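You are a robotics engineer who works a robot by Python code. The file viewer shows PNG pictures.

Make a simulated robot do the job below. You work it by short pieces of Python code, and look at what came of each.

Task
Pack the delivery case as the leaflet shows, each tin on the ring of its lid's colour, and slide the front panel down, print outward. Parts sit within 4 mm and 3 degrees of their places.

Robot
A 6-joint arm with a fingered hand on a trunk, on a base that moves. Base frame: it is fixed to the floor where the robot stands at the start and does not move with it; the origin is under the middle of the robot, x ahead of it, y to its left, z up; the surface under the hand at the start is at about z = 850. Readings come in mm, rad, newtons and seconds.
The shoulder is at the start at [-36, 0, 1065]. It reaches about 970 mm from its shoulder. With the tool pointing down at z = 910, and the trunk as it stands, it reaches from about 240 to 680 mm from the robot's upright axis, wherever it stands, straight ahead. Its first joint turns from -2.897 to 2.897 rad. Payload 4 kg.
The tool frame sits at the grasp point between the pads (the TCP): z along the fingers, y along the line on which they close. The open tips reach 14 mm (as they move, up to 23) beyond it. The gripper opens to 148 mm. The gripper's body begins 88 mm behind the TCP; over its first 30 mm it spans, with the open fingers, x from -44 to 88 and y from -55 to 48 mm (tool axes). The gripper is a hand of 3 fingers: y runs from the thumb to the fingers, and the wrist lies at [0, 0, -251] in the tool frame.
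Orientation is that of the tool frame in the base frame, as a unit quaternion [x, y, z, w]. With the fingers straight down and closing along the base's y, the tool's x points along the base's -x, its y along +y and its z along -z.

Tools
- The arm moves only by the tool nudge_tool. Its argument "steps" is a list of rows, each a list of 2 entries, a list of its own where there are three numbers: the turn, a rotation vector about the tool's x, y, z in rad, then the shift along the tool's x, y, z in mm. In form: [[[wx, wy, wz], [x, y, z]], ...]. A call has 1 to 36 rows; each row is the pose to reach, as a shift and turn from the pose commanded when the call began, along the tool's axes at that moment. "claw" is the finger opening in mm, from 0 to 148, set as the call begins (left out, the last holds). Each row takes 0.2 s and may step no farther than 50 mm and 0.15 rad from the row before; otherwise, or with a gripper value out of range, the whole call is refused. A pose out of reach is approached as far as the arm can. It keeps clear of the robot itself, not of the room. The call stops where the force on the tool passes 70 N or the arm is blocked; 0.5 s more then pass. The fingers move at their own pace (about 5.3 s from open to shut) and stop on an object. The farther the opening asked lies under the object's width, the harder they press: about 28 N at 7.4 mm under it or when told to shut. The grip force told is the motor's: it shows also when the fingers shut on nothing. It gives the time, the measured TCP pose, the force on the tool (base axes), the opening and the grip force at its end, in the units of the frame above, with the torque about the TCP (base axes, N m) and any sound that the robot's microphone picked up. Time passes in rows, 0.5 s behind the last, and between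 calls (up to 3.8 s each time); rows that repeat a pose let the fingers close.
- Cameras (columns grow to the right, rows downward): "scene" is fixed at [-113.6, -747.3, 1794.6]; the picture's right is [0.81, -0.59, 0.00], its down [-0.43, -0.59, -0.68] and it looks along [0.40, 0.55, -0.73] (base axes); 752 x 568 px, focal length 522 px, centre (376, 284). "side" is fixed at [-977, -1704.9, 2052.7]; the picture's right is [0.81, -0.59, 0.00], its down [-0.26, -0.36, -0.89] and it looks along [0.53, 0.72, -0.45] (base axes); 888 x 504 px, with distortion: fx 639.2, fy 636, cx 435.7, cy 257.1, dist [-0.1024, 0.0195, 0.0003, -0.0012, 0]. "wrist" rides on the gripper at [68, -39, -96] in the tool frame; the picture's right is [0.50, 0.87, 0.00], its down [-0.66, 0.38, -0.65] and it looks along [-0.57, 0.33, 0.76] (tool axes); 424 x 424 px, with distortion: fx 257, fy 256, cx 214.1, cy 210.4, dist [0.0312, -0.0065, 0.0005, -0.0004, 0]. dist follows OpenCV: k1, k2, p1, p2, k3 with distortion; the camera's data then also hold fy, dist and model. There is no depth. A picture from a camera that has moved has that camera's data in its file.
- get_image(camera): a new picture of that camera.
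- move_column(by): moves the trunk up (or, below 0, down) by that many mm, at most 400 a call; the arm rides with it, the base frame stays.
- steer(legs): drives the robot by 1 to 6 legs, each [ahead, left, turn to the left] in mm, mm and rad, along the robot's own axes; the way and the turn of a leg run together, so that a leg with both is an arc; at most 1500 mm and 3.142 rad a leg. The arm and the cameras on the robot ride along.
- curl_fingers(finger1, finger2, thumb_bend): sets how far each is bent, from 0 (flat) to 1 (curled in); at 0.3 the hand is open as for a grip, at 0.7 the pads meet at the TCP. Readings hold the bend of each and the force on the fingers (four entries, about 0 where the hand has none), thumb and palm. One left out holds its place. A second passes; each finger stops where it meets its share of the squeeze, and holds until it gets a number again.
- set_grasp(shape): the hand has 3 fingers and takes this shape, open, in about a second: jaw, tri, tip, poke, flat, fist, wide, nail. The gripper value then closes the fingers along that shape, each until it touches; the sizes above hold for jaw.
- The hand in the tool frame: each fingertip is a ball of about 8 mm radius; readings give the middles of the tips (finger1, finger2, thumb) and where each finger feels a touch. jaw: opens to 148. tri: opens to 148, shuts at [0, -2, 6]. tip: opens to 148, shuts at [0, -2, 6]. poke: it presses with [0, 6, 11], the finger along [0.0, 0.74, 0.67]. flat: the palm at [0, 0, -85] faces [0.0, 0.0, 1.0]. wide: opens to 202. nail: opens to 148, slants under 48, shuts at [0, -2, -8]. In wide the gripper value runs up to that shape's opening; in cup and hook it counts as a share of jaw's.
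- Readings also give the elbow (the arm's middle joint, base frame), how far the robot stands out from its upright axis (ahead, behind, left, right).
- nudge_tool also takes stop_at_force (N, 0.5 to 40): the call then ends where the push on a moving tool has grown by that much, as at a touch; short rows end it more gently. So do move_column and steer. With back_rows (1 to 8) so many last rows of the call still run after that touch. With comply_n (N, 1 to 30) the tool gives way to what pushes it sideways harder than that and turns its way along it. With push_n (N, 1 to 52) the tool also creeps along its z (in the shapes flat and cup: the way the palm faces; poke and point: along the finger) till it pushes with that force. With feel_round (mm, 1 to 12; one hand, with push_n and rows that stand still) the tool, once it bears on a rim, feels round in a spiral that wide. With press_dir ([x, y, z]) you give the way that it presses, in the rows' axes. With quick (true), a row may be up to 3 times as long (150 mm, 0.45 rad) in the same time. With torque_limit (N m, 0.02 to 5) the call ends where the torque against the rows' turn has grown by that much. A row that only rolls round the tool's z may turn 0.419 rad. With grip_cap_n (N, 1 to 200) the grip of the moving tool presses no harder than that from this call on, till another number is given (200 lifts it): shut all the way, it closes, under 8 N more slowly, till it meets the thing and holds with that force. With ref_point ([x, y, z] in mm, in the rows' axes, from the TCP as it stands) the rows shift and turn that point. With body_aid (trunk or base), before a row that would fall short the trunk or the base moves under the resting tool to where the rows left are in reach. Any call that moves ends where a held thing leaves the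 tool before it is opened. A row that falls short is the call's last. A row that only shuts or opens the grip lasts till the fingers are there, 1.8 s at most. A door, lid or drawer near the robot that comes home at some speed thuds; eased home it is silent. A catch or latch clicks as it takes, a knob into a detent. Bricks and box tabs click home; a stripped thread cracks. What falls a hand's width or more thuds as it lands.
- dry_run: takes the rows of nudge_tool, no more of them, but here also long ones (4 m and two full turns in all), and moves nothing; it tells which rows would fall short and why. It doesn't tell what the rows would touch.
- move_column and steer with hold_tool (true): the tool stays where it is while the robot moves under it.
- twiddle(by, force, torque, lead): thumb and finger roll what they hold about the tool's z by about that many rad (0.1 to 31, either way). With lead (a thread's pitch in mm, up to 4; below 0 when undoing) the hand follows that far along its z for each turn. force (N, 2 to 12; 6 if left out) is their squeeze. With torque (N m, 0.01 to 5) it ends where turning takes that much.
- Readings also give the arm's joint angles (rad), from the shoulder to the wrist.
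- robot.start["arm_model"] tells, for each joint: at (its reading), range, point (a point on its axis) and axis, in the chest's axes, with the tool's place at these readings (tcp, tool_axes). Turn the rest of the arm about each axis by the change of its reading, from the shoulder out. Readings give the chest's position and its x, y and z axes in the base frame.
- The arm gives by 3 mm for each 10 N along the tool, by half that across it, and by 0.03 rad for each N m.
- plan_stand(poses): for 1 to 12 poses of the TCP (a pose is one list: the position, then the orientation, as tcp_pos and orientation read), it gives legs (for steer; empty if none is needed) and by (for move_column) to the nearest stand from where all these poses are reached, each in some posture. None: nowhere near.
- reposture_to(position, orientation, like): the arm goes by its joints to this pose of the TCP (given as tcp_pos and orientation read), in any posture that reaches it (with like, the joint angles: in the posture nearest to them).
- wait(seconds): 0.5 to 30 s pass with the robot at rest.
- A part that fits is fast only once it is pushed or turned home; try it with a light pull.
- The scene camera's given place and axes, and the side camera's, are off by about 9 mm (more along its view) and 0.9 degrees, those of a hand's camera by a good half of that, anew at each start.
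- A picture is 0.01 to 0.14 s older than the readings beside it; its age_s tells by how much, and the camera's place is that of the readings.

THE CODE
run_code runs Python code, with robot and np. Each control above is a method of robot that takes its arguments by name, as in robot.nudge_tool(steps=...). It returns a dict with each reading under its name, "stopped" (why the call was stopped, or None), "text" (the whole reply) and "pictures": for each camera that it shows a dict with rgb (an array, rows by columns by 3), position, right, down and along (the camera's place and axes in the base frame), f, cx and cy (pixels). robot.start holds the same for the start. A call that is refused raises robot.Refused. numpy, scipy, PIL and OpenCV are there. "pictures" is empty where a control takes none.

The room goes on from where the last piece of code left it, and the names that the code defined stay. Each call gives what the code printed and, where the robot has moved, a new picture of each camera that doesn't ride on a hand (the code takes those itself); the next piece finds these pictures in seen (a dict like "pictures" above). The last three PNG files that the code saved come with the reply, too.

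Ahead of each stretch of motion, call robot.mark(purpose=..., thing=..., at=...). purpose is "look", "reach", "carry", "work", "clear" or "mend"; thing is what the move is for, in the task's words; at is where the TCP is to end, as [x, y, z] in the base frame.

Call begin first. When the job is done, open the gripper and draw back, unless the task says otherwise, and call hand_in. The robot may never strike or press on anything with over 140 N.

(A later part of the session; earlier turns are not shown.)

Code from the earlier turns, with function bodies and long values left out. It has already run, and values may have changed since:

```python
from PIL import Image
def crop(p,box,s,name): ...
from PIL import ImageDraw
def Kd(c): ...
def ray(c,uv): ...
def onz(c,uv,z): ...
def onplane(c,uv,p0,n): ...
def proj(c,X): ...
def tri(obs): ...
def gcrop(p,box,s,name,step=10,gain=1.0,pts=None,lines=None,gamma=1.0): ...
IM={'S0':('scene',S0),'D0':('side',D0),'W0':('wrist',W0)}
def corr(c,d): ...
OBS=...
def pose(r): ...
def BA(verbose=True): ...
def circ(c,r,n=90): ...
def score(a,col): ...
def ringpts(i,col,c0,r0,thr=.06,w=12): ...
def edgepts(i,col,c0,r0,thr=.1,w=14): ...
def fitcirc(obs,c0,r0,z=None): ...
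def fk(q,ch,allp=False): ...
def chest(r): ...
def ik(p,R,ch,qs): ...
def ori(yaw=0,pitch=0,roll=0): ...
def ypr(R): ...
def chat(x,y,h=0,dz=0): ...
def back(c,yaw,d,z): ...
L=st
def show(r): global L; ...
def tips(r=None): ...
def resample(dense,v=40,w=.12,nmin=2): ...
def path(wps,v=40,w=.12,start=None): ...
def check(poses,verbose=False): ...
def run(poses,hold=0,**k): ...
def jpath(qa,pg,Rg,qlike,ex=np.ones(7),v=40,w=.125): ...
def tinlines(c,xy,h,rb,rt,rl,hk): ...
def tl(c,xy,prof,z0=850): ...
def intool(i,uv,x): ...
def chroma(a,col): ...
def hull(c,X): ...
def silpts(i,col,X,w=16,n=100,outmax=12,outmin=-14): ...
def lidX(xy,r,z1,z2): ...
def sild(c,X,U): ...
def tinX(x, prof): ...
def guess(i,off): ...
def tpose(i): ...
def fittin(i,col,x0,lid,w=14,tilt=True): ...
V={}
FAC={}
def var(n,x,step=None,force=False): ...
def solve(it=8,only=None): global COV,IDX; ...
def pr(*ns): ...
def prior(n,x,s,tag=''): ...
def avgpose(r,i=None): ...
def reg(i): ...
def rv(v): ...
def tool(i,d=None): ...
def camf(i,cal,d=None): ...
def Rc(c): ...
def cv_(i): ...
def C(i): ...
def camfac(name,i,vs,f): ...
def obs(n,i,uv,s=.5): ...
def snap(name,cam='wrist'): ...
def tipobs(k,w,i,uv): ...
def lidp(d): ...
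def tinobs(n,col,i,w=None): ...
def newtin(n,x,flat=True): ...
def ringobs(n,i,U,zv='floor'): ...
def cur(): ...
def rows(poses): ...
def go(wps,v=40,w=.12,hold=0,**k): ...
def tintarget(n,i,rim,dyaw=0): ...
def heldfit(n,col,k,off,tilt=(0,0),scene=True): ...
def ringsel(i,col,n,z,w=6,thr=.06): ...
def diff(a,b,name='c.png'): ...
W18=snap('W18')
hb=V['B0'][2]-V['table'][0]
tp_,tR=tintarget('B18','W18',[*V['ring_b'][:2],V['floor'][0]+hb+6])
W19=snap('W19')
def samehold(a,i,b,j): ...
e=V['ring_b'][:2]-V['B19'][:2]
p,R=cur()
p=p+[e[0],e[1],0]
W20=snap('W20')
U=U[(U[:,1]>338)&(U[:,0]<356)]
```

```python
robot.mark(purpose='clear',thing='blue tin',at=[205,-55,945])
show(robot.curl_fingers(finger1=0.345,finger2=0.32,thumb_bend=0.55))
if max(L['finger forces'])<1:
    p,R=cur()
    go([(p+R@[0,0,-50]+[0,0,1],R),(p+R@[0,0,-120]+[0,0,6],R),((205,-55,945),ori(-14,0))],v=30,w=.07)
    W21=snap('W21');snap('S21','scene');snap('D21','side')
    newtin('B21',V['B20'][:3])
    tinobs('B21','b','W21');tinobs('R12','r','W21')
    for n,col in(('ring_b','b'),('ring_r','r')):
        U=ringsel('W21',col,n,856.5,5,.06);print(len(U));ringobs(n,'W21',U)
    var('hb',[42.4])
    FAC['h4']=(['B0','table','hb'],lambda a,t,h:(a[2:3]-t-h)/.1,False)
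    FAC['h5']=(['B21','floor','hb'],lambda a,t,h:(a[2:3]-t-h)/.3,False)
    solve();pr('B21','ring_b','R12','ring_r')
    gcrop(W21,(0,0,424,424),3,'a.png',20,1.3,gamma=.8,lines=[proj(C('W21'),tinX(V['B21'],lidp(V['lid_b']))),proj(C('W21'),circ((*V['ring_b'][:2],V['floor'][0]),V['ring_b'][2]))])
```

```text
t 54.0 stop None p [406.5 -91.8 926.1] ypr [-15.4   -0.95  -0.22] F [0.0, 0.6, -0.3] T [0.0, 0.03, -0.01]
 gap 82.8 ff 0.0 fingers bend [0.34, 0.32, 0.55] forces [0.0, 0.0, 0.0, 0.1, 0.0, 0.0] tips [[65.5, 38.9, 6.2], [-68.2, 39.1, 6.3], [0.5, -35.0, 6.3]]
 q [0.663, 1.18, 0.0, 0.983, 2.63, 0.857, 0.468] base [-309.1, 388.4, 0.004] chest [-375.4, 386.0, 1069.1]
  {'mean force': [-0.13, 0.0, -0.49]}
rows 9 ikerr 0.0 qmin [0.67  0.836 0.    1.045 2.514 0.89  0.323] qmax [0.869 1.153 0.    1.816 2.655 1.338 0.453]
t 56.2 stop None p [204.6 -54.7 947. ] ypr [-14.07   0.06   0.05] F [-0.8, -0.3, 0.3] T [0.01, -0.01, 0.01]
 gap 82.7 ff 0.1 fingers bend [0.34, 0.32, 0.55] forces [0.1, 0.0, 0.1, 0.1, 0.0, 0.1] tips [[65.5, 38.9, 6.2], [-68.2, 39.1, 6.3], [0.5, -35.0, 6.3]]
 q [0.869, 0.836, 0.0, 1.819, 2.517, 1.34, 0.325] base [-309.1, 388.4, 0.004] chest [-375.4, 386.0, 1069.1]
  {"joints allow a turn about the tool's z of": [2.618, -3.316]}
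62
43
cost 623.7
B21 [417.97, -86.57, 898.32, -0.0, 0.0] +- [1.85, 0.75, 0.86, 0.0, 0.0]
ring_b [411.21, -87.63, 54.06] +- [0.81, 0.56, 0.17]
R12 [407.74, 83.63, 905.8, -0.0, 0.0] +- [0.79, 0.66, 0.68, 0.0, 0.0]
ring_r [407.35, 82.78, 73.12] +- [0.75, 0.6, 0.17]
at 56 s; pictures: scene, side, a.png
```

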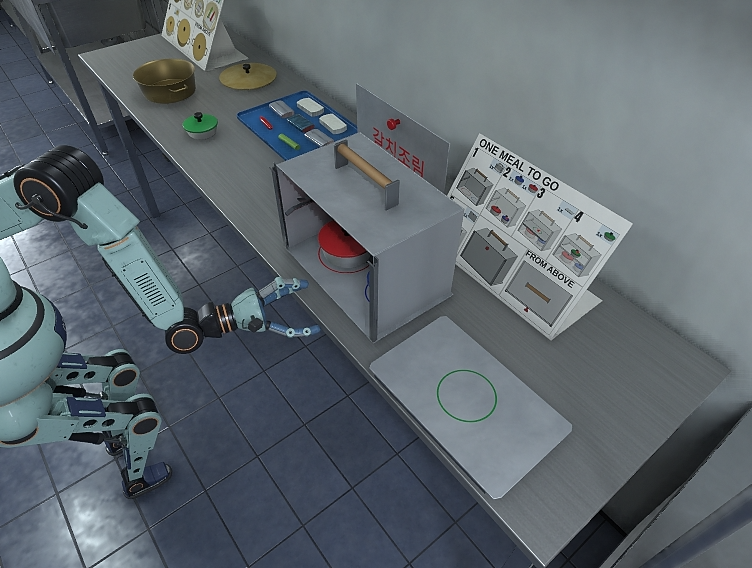

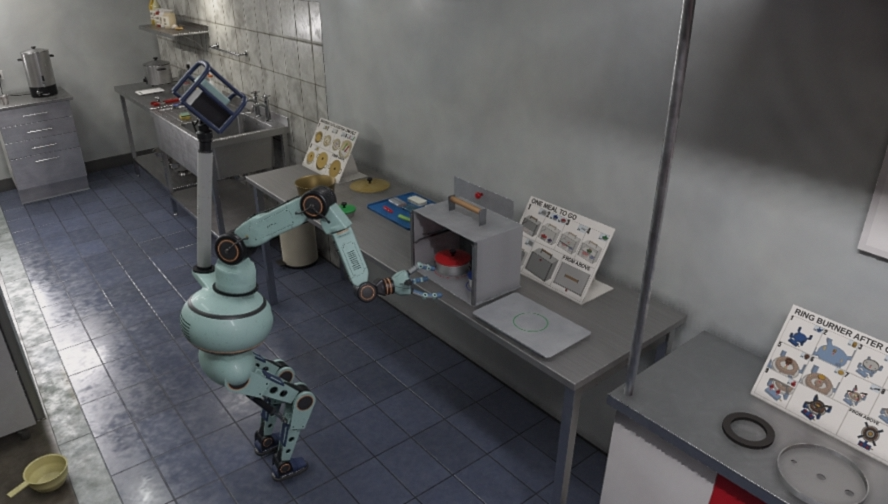

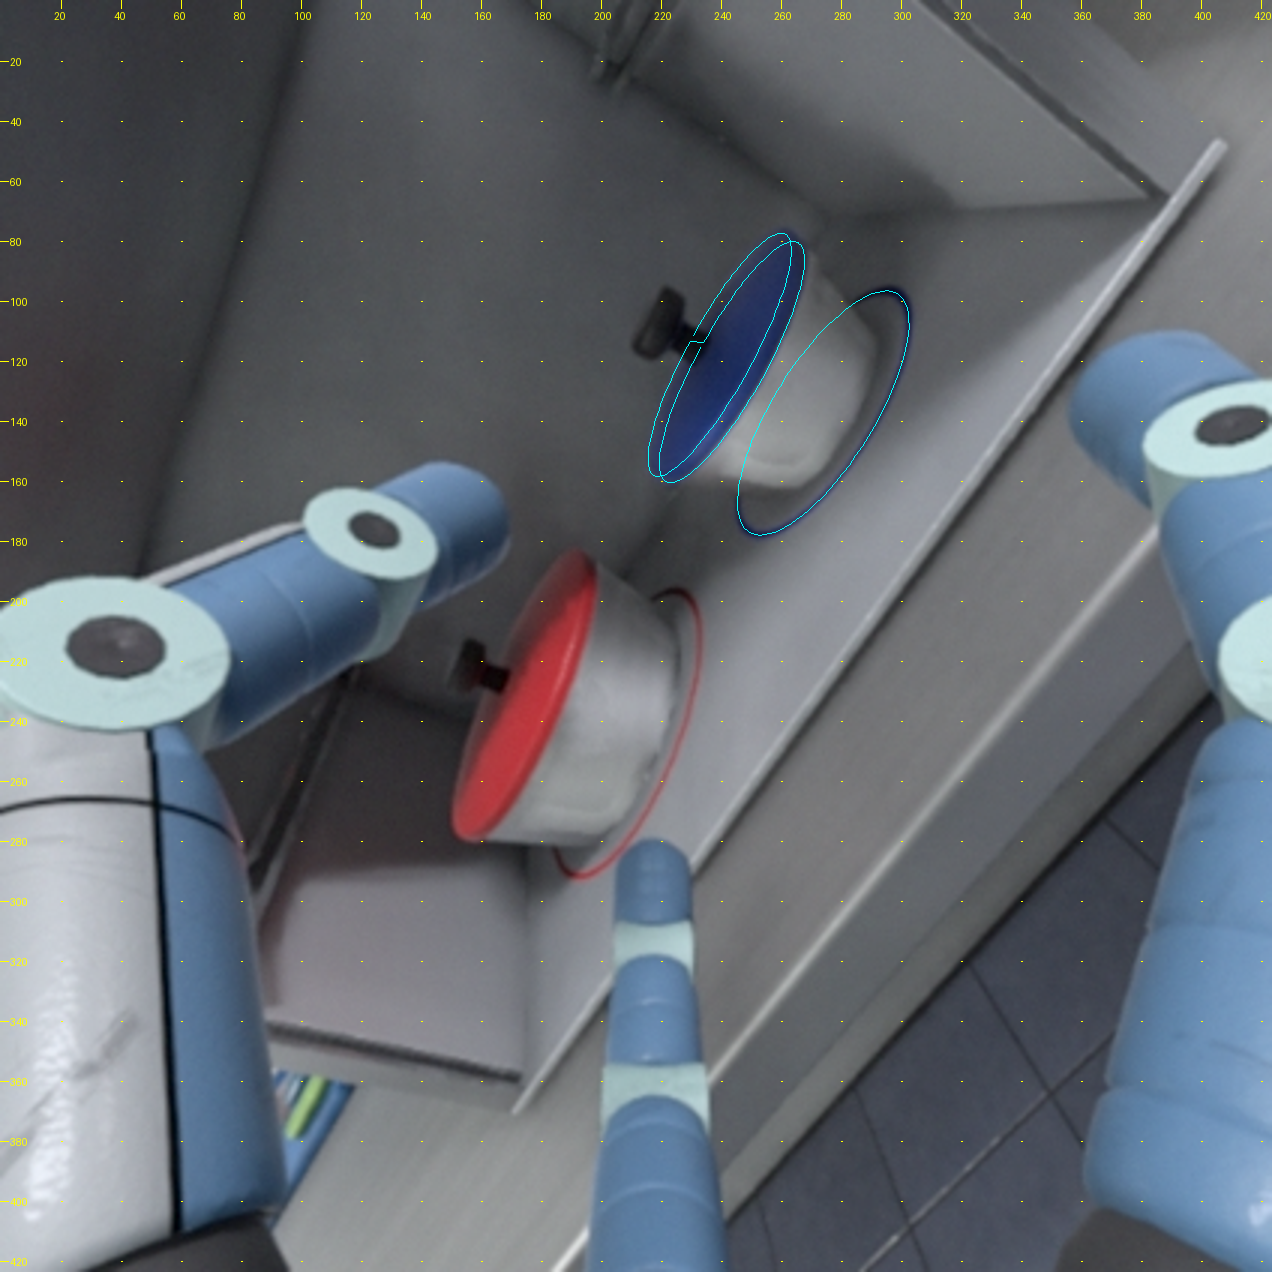

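```python
PBl=[(40.5,0),(51,42.4),(51,48.5),(14.5,68),(14.5,74),(11,77)]
zf=V['floor'][0]
gcrop(W21,(200,65,315,185),9,'a.png',10,1.5,gamma=.7)
gcrop(W21,(200,65,315,185),9,'b.png',10,1.5,gamma=.7,lines=tl(C('W21'),(411.5,-87.3),PBl,zf))
gcrop(IM['S21'][1],(345,255,390,310),16,'c.png',5,1.4,gamma=.8,lines=tl(C('S21'),(411.5,-87.3),PBl[1:2],zf)+tl(C('S21'),(418,-86.6),PBl[1:2],zf))
```

```text
at 56 s; pictures: a.png, b.png, c.png
```

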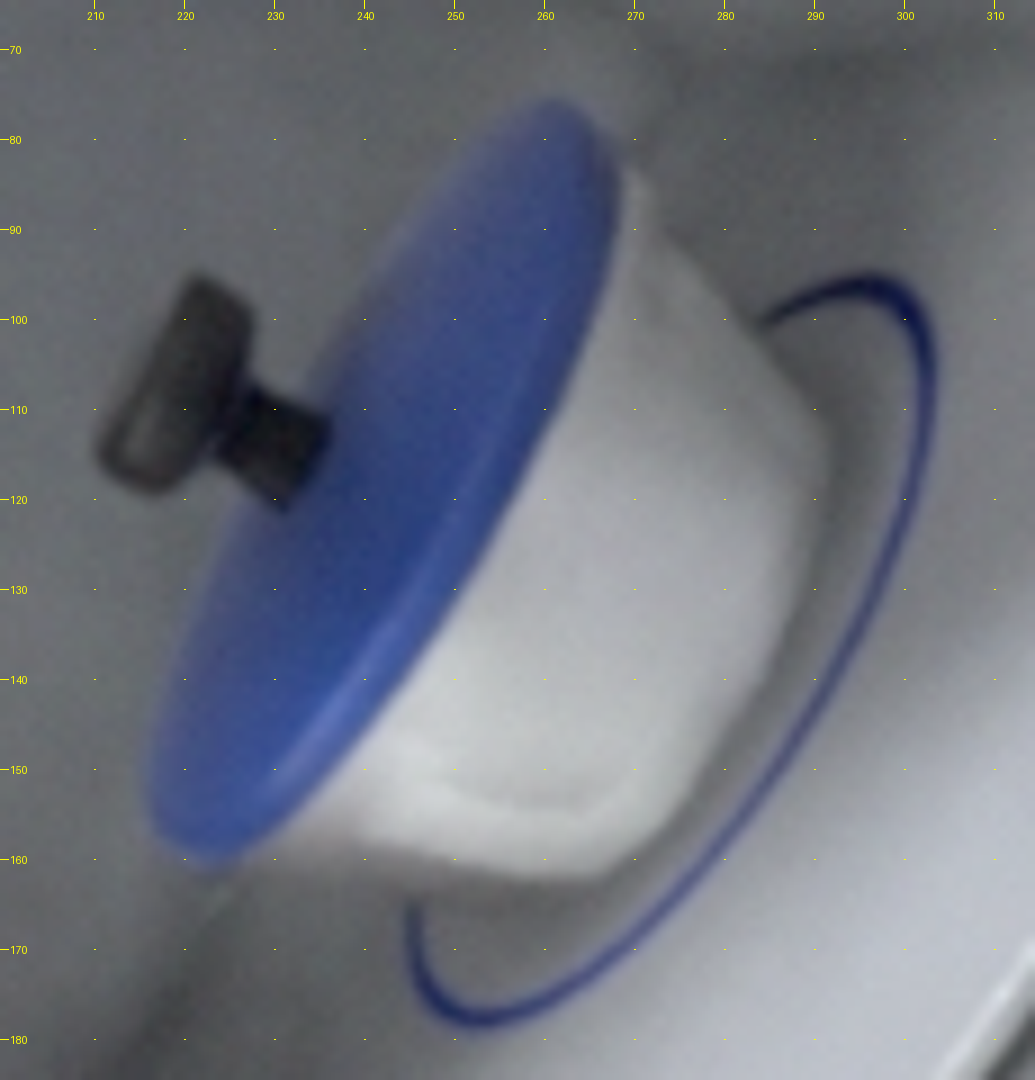

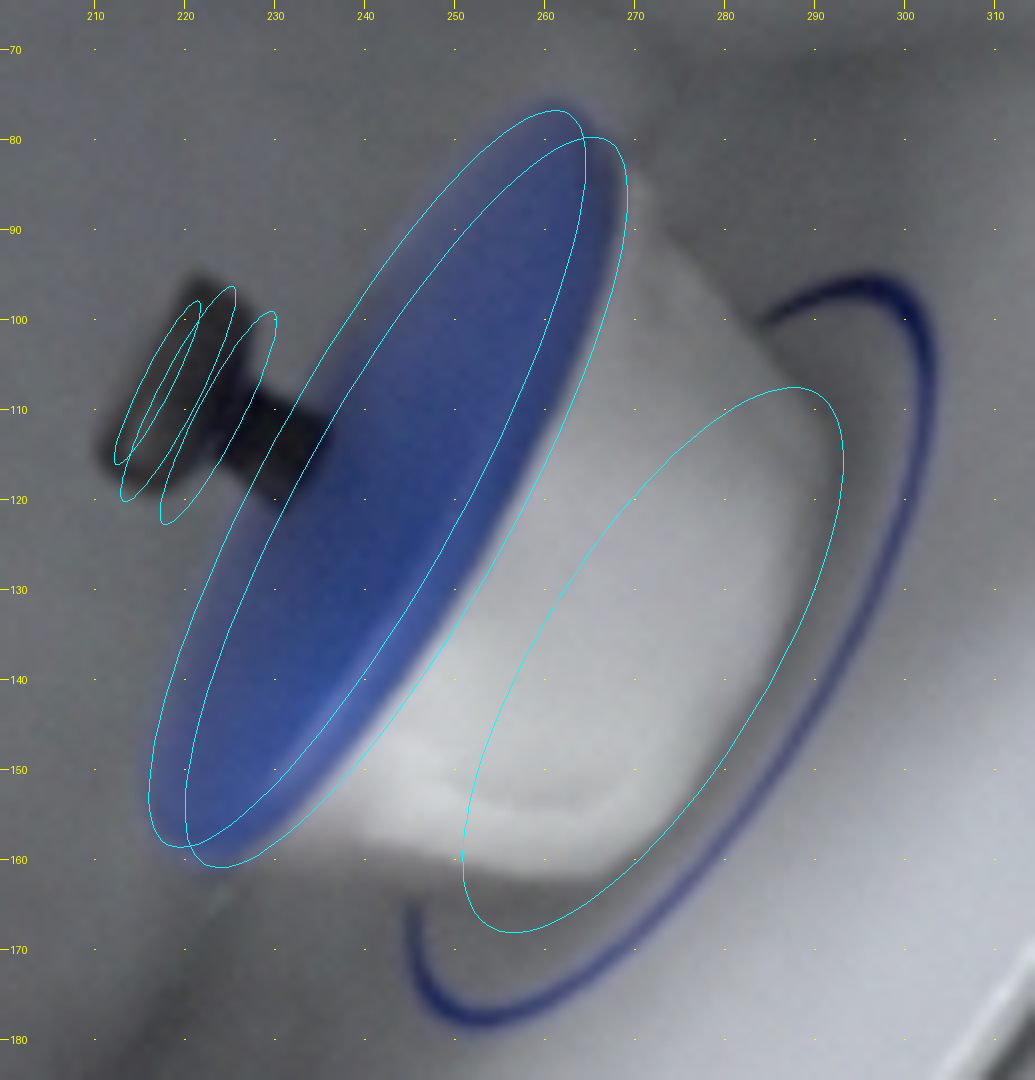

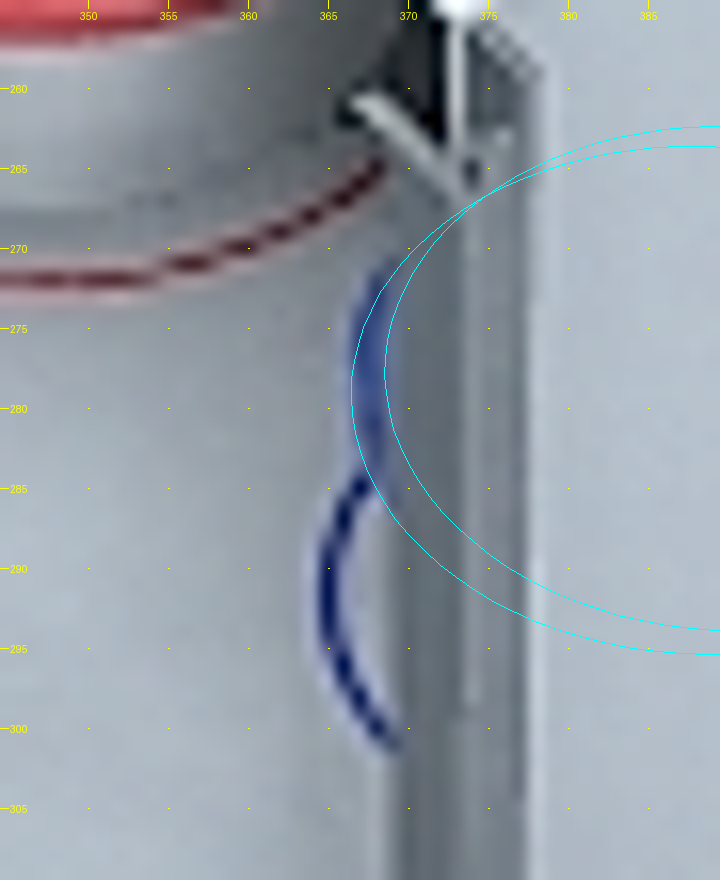

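```python
def drop(n):
    for k in [k for k in FAC if n in FAC[k][0]]: del FAC[k]
    del V[n]
drop('B21');drop('B20');drop('B15');drop('B16');drop('R11')
def mont(items,name,cols=2):
    ims=[]
    for it in items:
        i,box,s=it[:3];kw=dict(step=10,gain=1.5,gamma=.7);kw.update(it[3] if len(it)>3 else {})
        gcrop(IM[i][1],box,s,'/tmp/_m.jpg',**kw);im=Image.open('/tmp/_m.jpg').copy();ImageDraw.Draw(im).text((im.width-40,im.height-14),i,fill='white');ims.append(im)
    w=max(i.width for i in ims)+4;h=max(i.height for i in ims)+4
    M=Image.new('RGB',(w*cols,h*((len(ims)+cols-1)//cols)))
    for k,im in enumerate(ims): M.paste(im,((k%cols)*w,(k//cols)*h))
    M.save(name)
mont([('W19',(155,0,225,70),9),('W11',(115,160,185,230),9,dict(gain=2)),('W21',(354,20,424,90),9,dict(gain=1.2)),('W12',(200,240,270,310),9,dict(gain=1.2))],'a.png')
mont([('W12',(110,185,180,255),9,dict(gain=1.2)),('W21',(65,225,135,345),5,dict(gain=1.8)),('W18',(130,360,200,424),9,dict(gain=1.2)),('W0',(125,90,170,135),14,dict(gain=1.3,step=5))],'b.png')
mont([('S1',(262,155,292,185),20,dict(gain=1.2,step=5)),('S1',(358,245,388,275),20,dict(gain=1.2,step=5)),('S1',(278,185,318,225),15,dict(gain=1.2,step=5)),('W11',(0,320,60,380),10,dict(gain=1.4))],'c.png')
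```

```text
at 56 s; pictures: a.png, b.png, c.png
```

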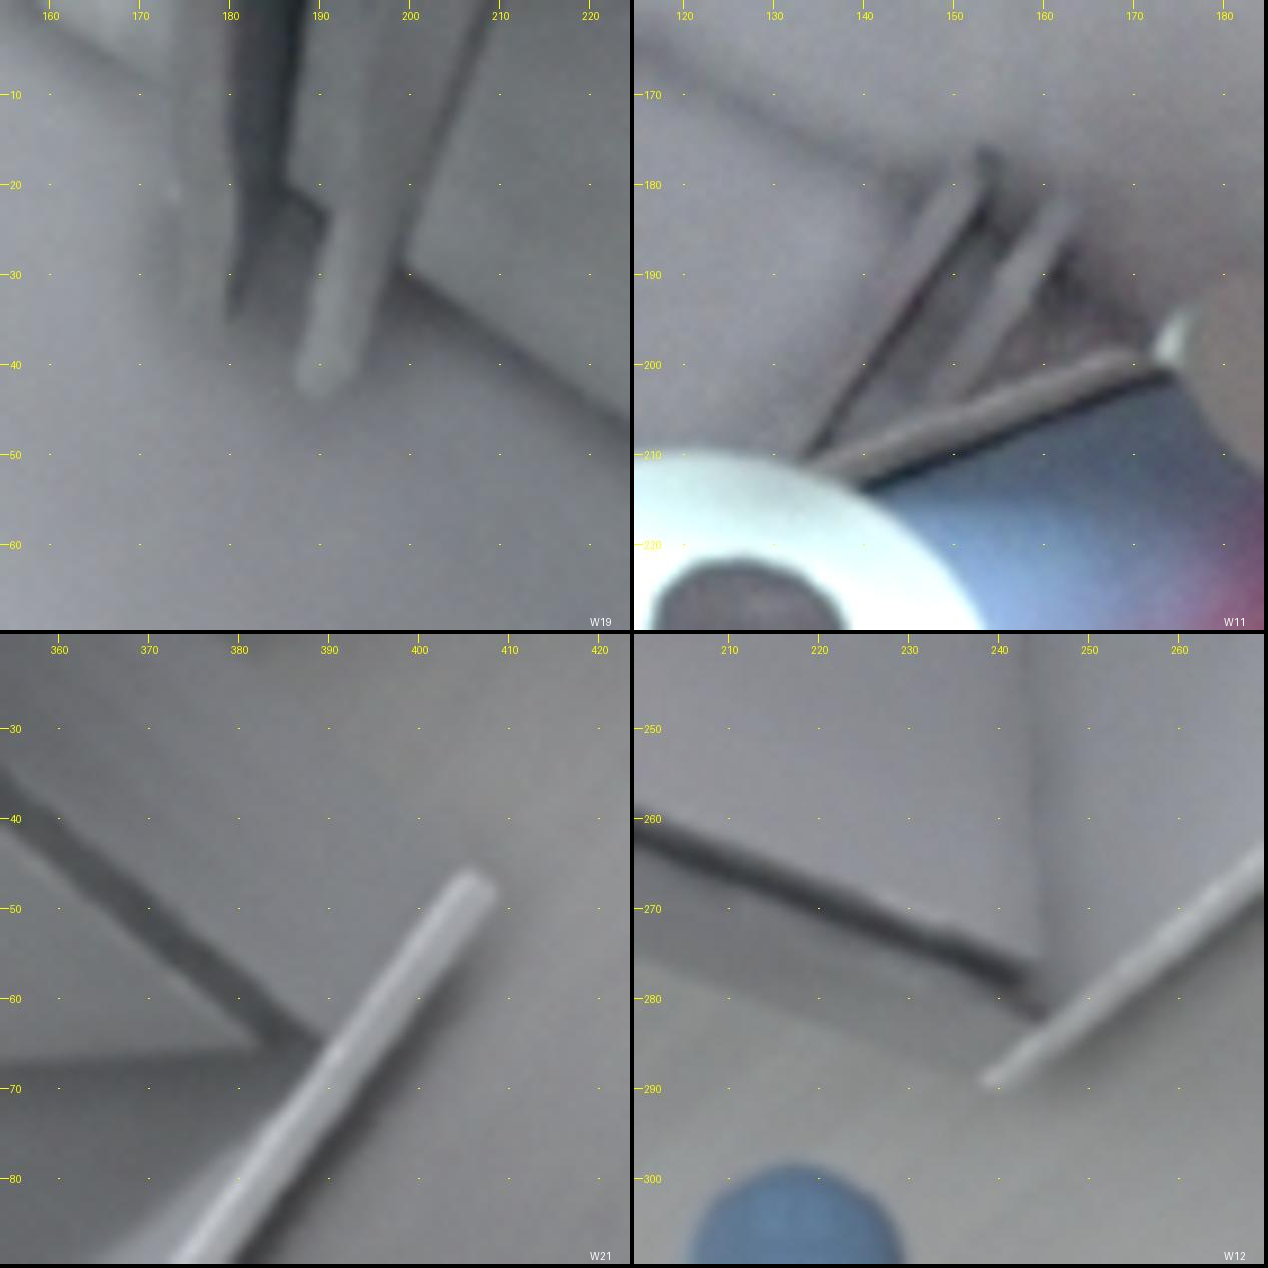

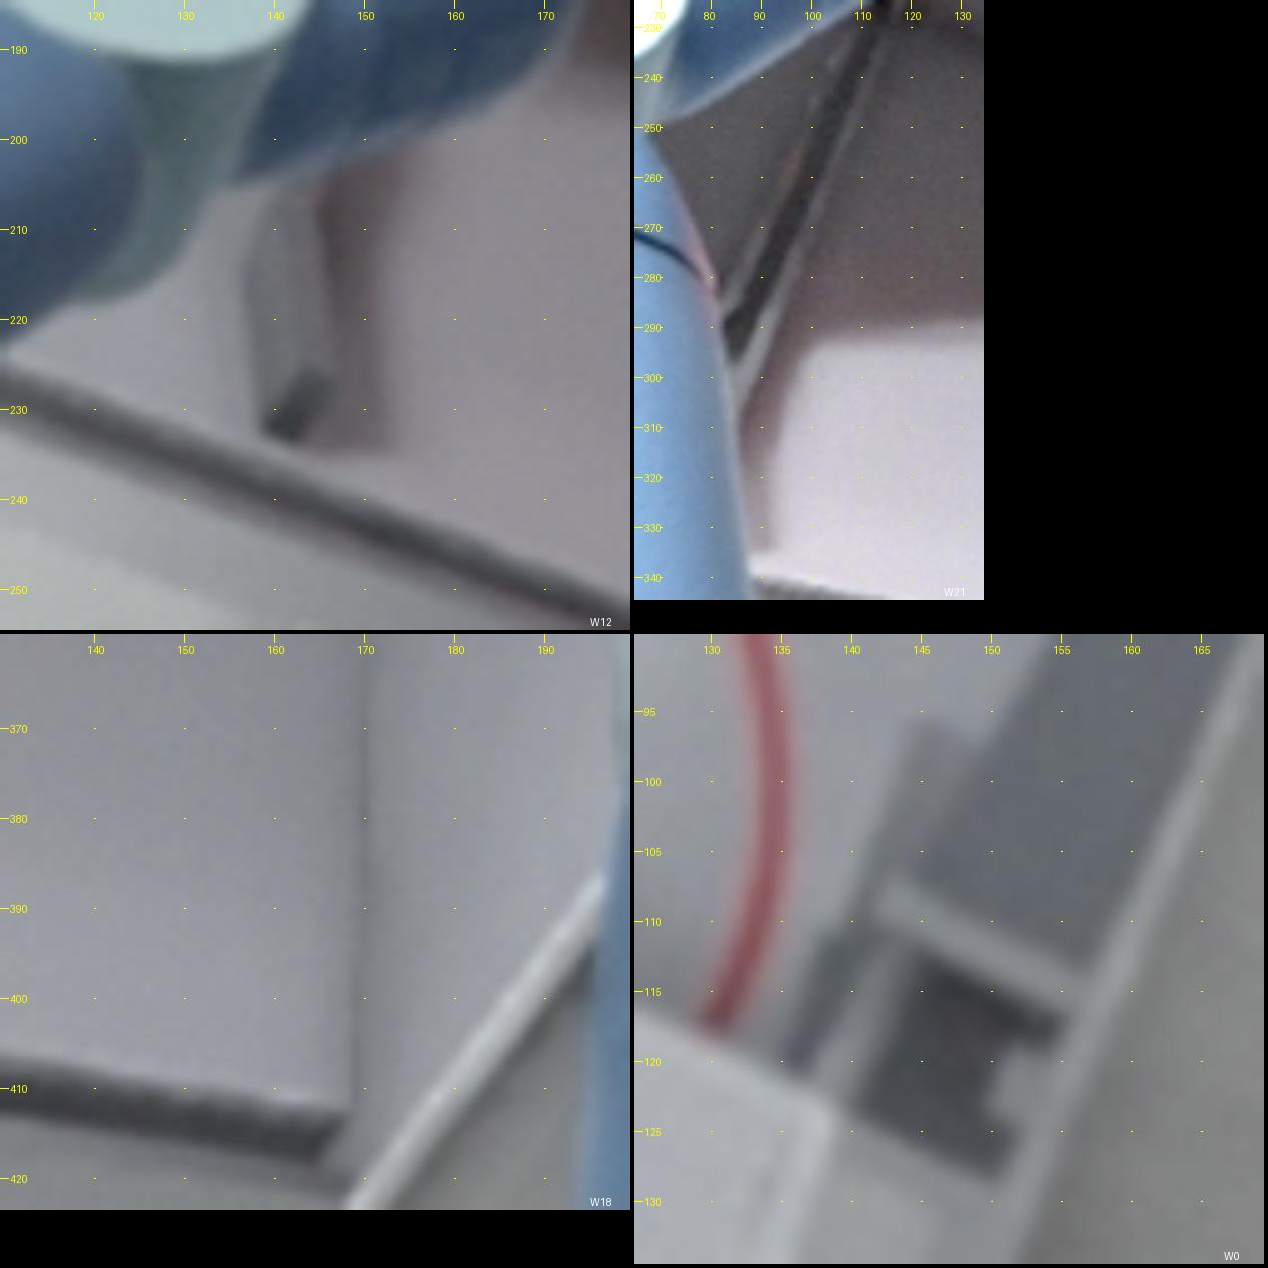

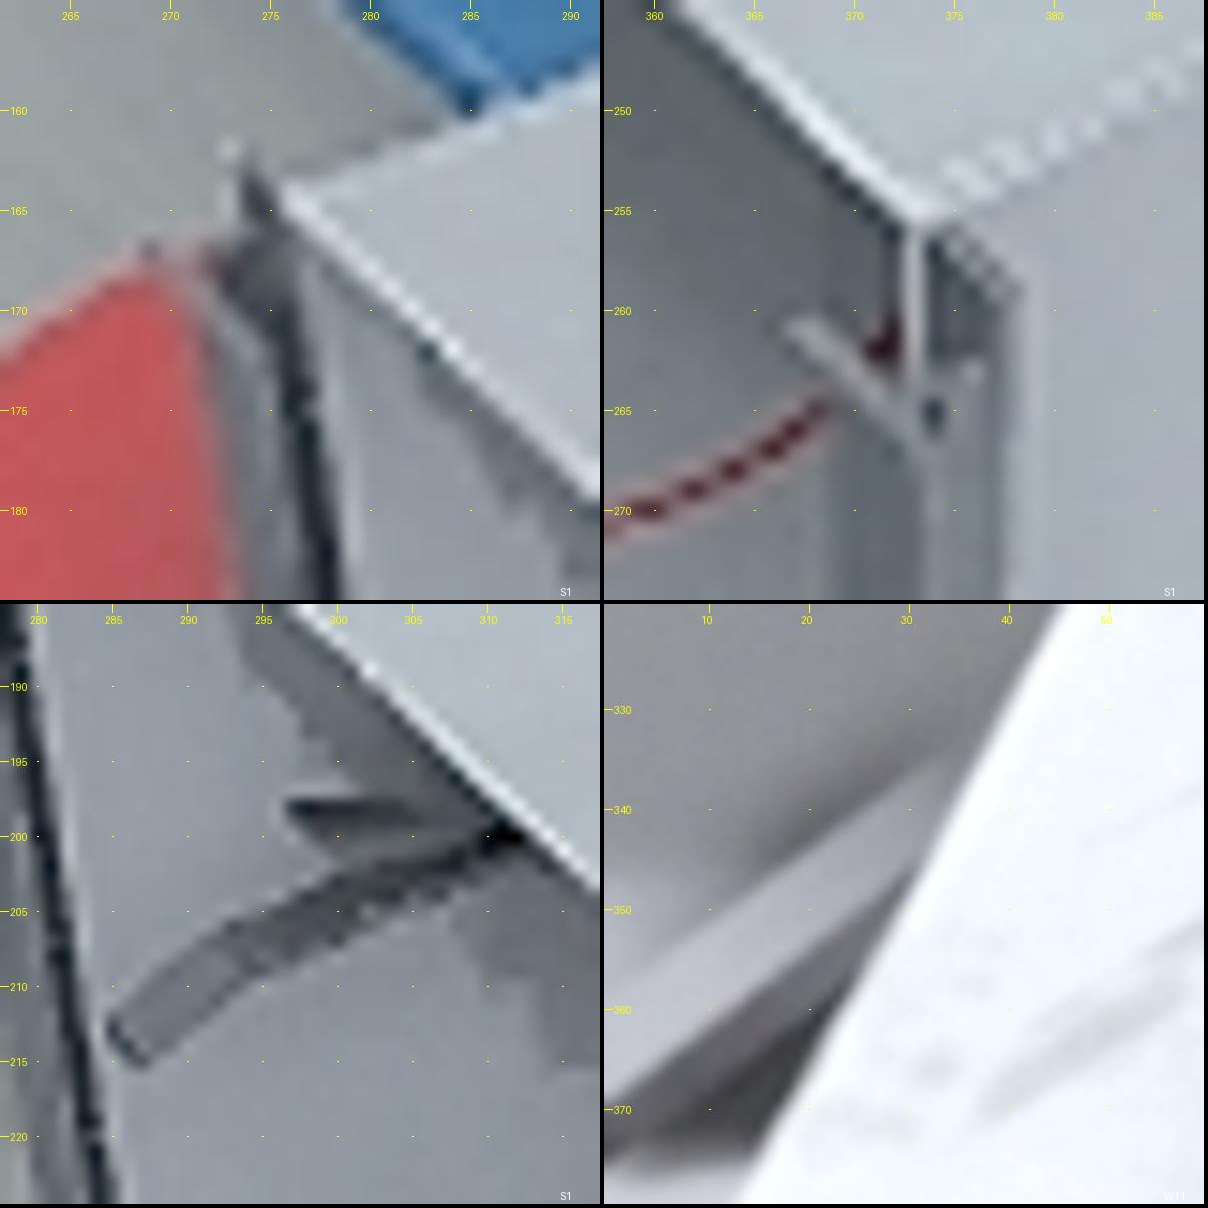

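```python
var('case',[299,5,.023],[.02,.02,1e-4])
CD=['hw','dep','zt','hp','xf','t','zr'];var('cd',[180,230,1106,194,-9,2.5,1109])
def cw(X,k=None):
    k=V['case'] if k is None else k;X=np.array(X,float);return X@rv([0,0,k[2]]).T+[k[0],k[1],0]
def wc(X):
    k=V['case'];return (np.array(X,float)-[k[0],k[1],0])@rv([0,0,k[2]])
def cobs(name,expr,o,s=.6):
    code=compile(expr,'e','eval')
    for i,uv in o.items():
        uv=np.array(uv,float)
        camfac(name,i,['case','cd','floor'],lambda c,k,d,fl,uv=uv:(proj(c,cw(eval(code,dict(zip(CD,d),fl=fl[0])),k))-uv)/s)
cobs('iBLT','(dep,hw,zt)',{'W9':(115.5,90.5),'W10':(46.5,127),'W11':(42,124),'W12':(90.5,79.5),'W18':(24,215)},1.2)
cobs('iBRB','(dep,-hw,fl)',{'W18':(286,71.5),'W19':(316,111.5),'W21':(274,71)},1.2)
cobs('iFLB','(0,hw,fl)',{'W18':(168.3,412.8),'W12':(244.5,276.5)},.8)
cobs('iFRB','(0,-hw,fl)',{'W21':(382.5,65.5)})
cobs('pFR','(xf,-hp,fl)',{'W21':(405.3,45.3),'S0':(373.2,341.2)})
cobs('pFL','(xf,hp,fl)',{'W12':(237.5,289),'W21':(170,370.5),'W0':(180.5,62)})
for n,e in {'roofBL':'(dep+t,hw+t,zr)','roofFL':'(0,hw+t,zr)','roofFR':'(0,-hw-t,zr)','roofBR':'(dep+t,-hw-t,zr)'}.items():
    drop(n);cobs(n,e,OBS[n])
del FAC['prior','baseFR'],FAC['prior','baseBR']
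solve();pr('case','cd','floor','table','cal_scene','cal_side','cal_wrist');print(np.degrees(V['case'][2]))
for k,(vs,f,r) in FAC.items():
    if 'case' in vs: print(k,np.round(f(*[V[n] for n in vs]),1),end='; ')
print();print('rings',wc([*V['ring_r'][:2],0]),wc([*V['ring_b'][:2],0]))
def cplane(i,uv,ax,val):
    p0=np.zeros(3);p0[ax]=val;n=rv([0,0,V['case'][2]])[:,ax];return np.round(wc(onplane(C(i),uv,cw(p0),n)),1)
hw,dep=V['cd'][:2]
print('right rear',[cplane('W19',u,0,dep) for u in[(199.5,29.5),(191,23.5),(185.5,20),(188,43),(193,43),(179.5,35)]])
print('left rear',[cplane('W11',u,0,dep) for u in[(153.5,176),(161.5,181),(164,183),(153,183)]])
print('low tip',wc(tri([(C('W12'),(138.7,232)),(C('S1'),(284.8,212.3))])[0]),wc(tri([(C('W12'),(144,225.5)),(C('S1'),(287.3,214.8)),(C('W0'),(144.5,95.3))])[0]))
print('low bend',cplane('W12',(136.6,213.5),1,hw),cplane('S1',(292,206),1,hw))
print('up tip',cplane('W9',(136.7,206.7),1,hw),cplane('S1',(296.5,197.7),1,hw),'up bend',cplane('W9',(159,193),1,hw-9),cplane('W9',(143.5,201.5),1,hw-9))
print('rail edges W21',[cplane('W21',u,1,hw-9) for u in[(86.5,296),(102,260),(112,236),(82.5,288),(96.5,260),(108,236)]])
print('post inner',cplane('W21',(390,64.7),0,V['cd'][4]),cplane('W12',(245.5,282.5),0,V['cd'][4]))
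for n in('shFR','shBR','shBL','shFL','gring','panelTL','panelTR','panelBL','pknob'): pr(n)
```

```text
cost 558.0
case [298.2, 5.06, 0.02] +- [0.74, 0.6, 0.0]
cd [180.32, 231.23, 1104.33, 193.93, -8.09, 2.17, 1108.21] +- [0.49, 1.03, 0.97, 0.47, 0.59, 0.69, 0.86]
floor [856.72] +- [0.69]
table [849.96] +- [0.74]
cal_scene [0.0075, -0.0069, 0.0063, 2.0419, 0.186, 7.4576] +- [0.0012, 0.0011, 0.0011, 1.4839, 1.5606, 1.8116]
cal_side [0.0045, 0.0019, -0.004, 2.5381, -2.8515, -11.5908] +- [0.0016, 0.0014, 0.0017, 3.702, 4.3437, 4.3449]
cal_wrist [0.0008, 0.0044, 0.0021, -1.0791, -4.222, -0.589] +- [0.0009, 0.0009, 0.0007, 0.4589, 0.4534, 0.7656]
1.2540576051530976
('iBLT', 'W9') [-0.8  0.6]; ('iBLT', 'W10') [-0.1  0.8]; ('iBLT', 'W11') [0.9 0.3]; ('iBLT', 'W12') [-0.2 -0.5]; ('iBLT', 'W18') [-1.2  0.3]; ('iBRB', 'W18') [1.8 0. ]; ('iBRB', 'W19') [ 0.3 -0.7]; ('iBRB', 'W21') [2.1 0.4]; ('iFLB', 'W18') [0.7 0.4]; ('iFLB', 'W12') [ 0.3 -0.4]; ('iFRB', 'W21') [-0.2  0.2]; ('pFR', 'W21') [-0.7 -0.1]; ('pFR', 'S0') [-0.7  1.1]; ('pFL', 'W12') [0.2 0.5]; ('pFL', 'W21') [-0.4  0.1]; ('pFL', 'W0') [0.1 0.5]; ('roofBL', 'S0') [ 0.6 -0.2]; ('roofBL', 'W0') [-0.4 -0.4]; ('roofFL', 'S0') [0.6 0.4]; ('roofFL', 'D0') [ 0.6 -1. ]; ('roofFL', 'W0') [ 0.  -0.3]; ('roofFR', 'S0') [0.1 0.6]; ('roofFR', 'D0') [-0.4  0.3]; ('roofBR', 'S0') [ 0.9 -0.7]; ('roofBR', 'D0') [ 0.2 -0.9]; 
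rings [110.541  75.108   0.   ] [110.628 -95.187   0.   ]
right rear [array([ 231.2, -180. ,  974.9]), array([ 231.2, -180. ,  982. ]), array([ 231.2, -179.8,  986.4]), array([ 231.2, -168.2,  978.5]), array([ 231.2, -170.1,  975.3]), array([ 231.2, -169.4,  986.2])]
left rear [array([231.2, 169.1, 988.8]), array([231.2, 169.7, 979.2]), array([231.2, 170.4, 975.9]), array([231.2, 177.6, 986.1])]
low tip [  2.715 179.142 971.264] [ 13.091 171.948 970.532]
low bend [ 23.9 180.3 979. ] [ 24.9 180.3 979.3]
up tip [ 42.  180.3 996.9] [ 39.9 180.3 997.7] up bend [ 64.2 171.3 985.2] [ 42.6 171.3 993.7]
rail edges W21 [array([ 48.2, 171.3, 979.8]), array([119.1, 171.3, 979.2]), array([184.3, 171.3, 979.1]), array([ 58.8, 171.3, 987.8]), array([115.6, 171.3, 986.2]), array([180.6, 171.3, 984.9])]
post inner [  -8.1 -180.4  857.2] [ -8.1 179.3 857. ]
shFR [267.48, -595.74, 874.32] +- [2.03, 1.51, 3.53]
shBR [477.24, -583.65, 877.37] +- [2.91, 1.66, 3.8]
shBL [456.88, -233.3, 877.11] +- [3.57, 3.35, 4.77]
shFL [247.38, -243.27, 872.72] +- [2.29, 2.88, 4.22]
gring [359.71, -416.38, 879.95] +- [2.63, 2.15, 4.03]
panelTL [664.33, 410.08, 1104.66] +- [2.52, 2.01, 1.63]
panelTR [677.76, 35.07, 1103.28] +- [8.34, 8.38, 6.68]
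panelBL [664.16, 409.82, 857.63] +- [2.39, 1.1, 1.33]
pknob [642.14, 220.39, 1075.69] +- [1.85, 1.15, 1.31]
at 56 s; pictures: none, as the robot has not moved
```

```python
robot.mark(purpose='reach',thing='shelf',at=[275,-421,878])
show(robot.steer(legs=[[0,-370,0]]))
W22=snap('W22');snap('S22','scene');snap('D22','side')
gcrop(W22,(0,0,424,424),3,'a.png',20,1.2,gamma=.8)
```

```text
t 59.9 stop None p [ 207.2 -423.5  943.9] ypr [-13.96  -0.08  -0.16] F [0.3, -0.5, 0.7] T [-0.02, 0.0, -0.02]
 gap 82.7 ff 0.0 fingers bend [0.34, 0.32, 0.55] forces [0.0, 0.0, 0.0, 0.1, 0.0, 0.0] tips [[65.5, 38.9, 6.2], [-68.2, 39.1, 6.3], [0.5, -35.0, 6.3]]
 q [0.869, 0.838, 0.0, 1.819, 2.517, 1.342, 0.323] base [-308.1, 18.2, 0.007] chest [-374.2, 14.6, 1069.6]
at 60 s; pictures: scene, side, a.png
```

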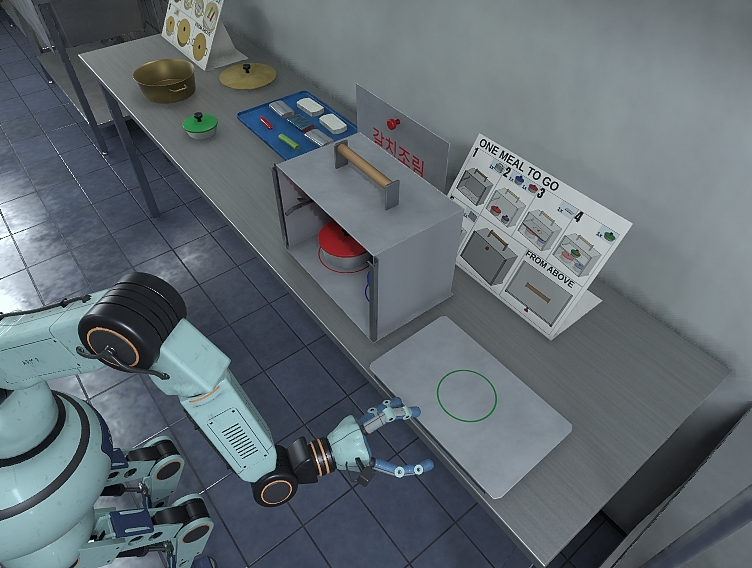

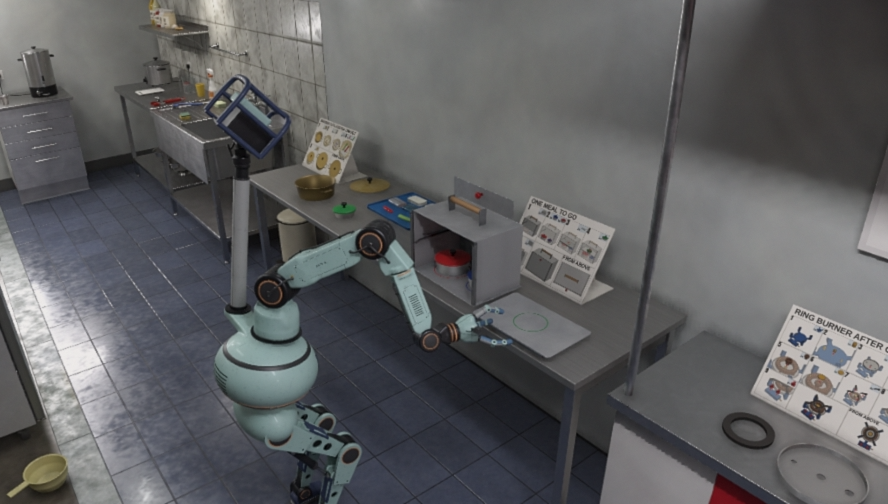

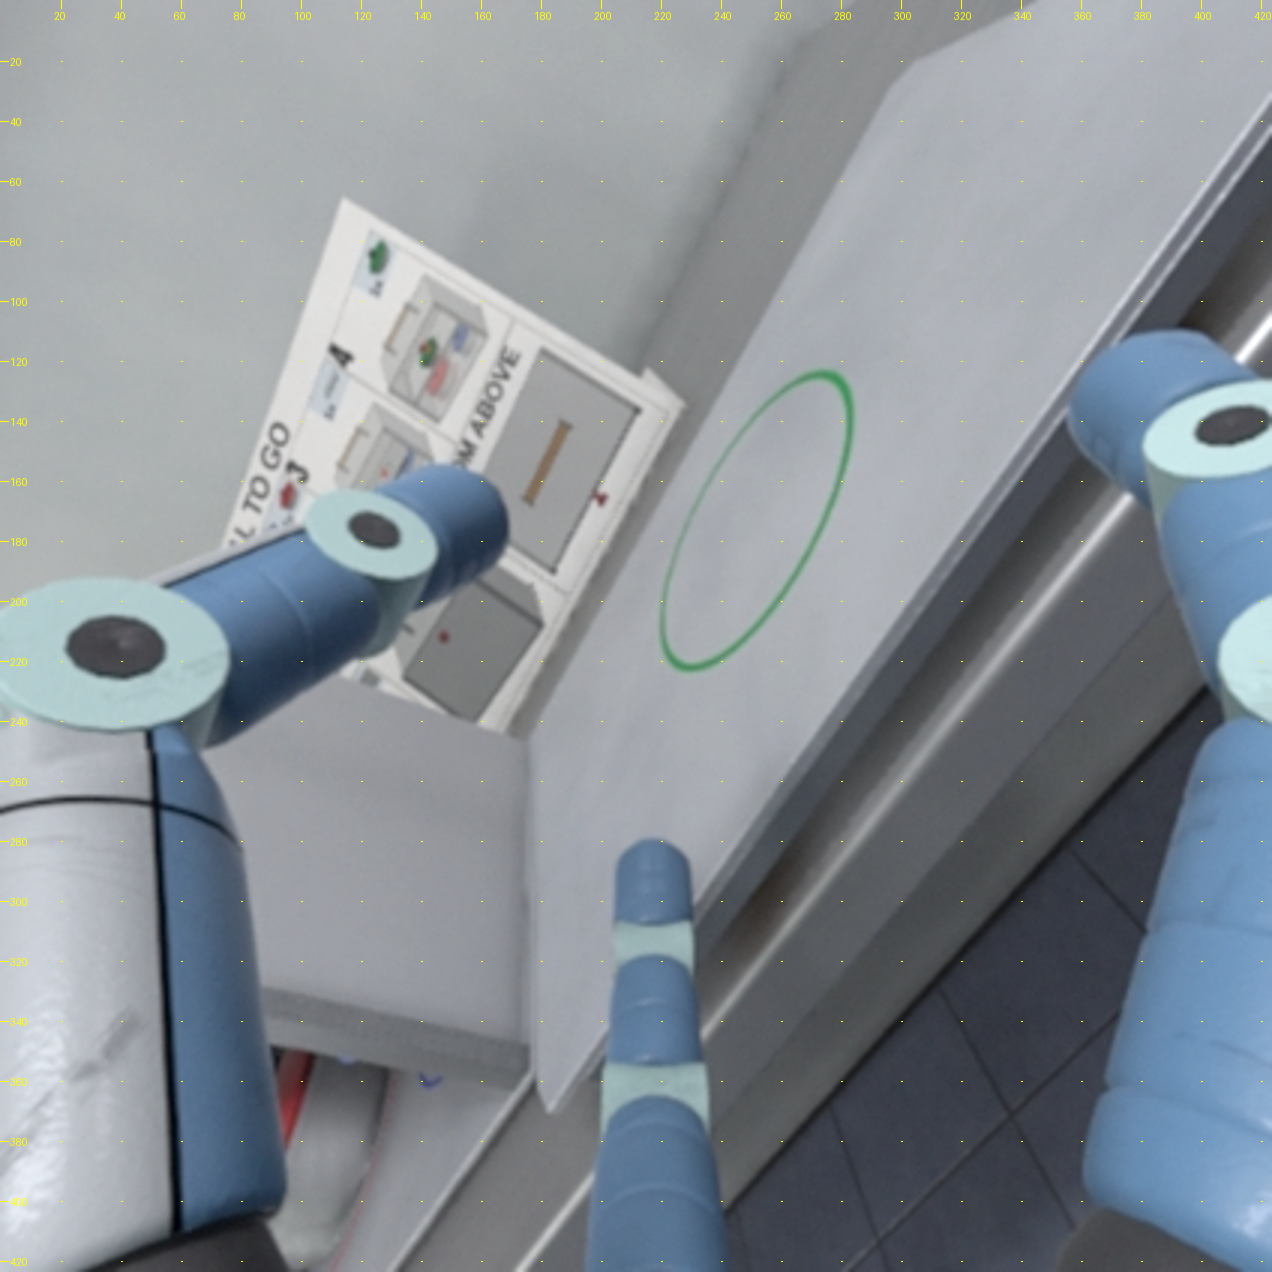

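```python
mont([('W22',(270,0,360,60),7,dict(gain=1.1)),('W22',(354,20,424,110),7,dict(gain=1.2)),('W22',(160,320,230,390),9,dict(gain=1.1)),('W22',(230,240,310,320),8,dict(gain=1.2))],'a.png')
mont([('S1',(362,352,392,382),20,dict(gain=1.1,step=5)),('S1',(478,478,508,508),20,dict(gain=1.1,step=5)),('S1',(428,305,458,335),20,dict(gain=1.1,step=5)),('S1',(550,412,580,442),20,dict(gain=1.1,step=5))],'b.png')
mont([('W22',(70,55,240,260),6,dict(gain=1.0,gamma=1))],'c.png',1)
```

```text
at 60 s; pictures: a.png, b.png, c.png
```

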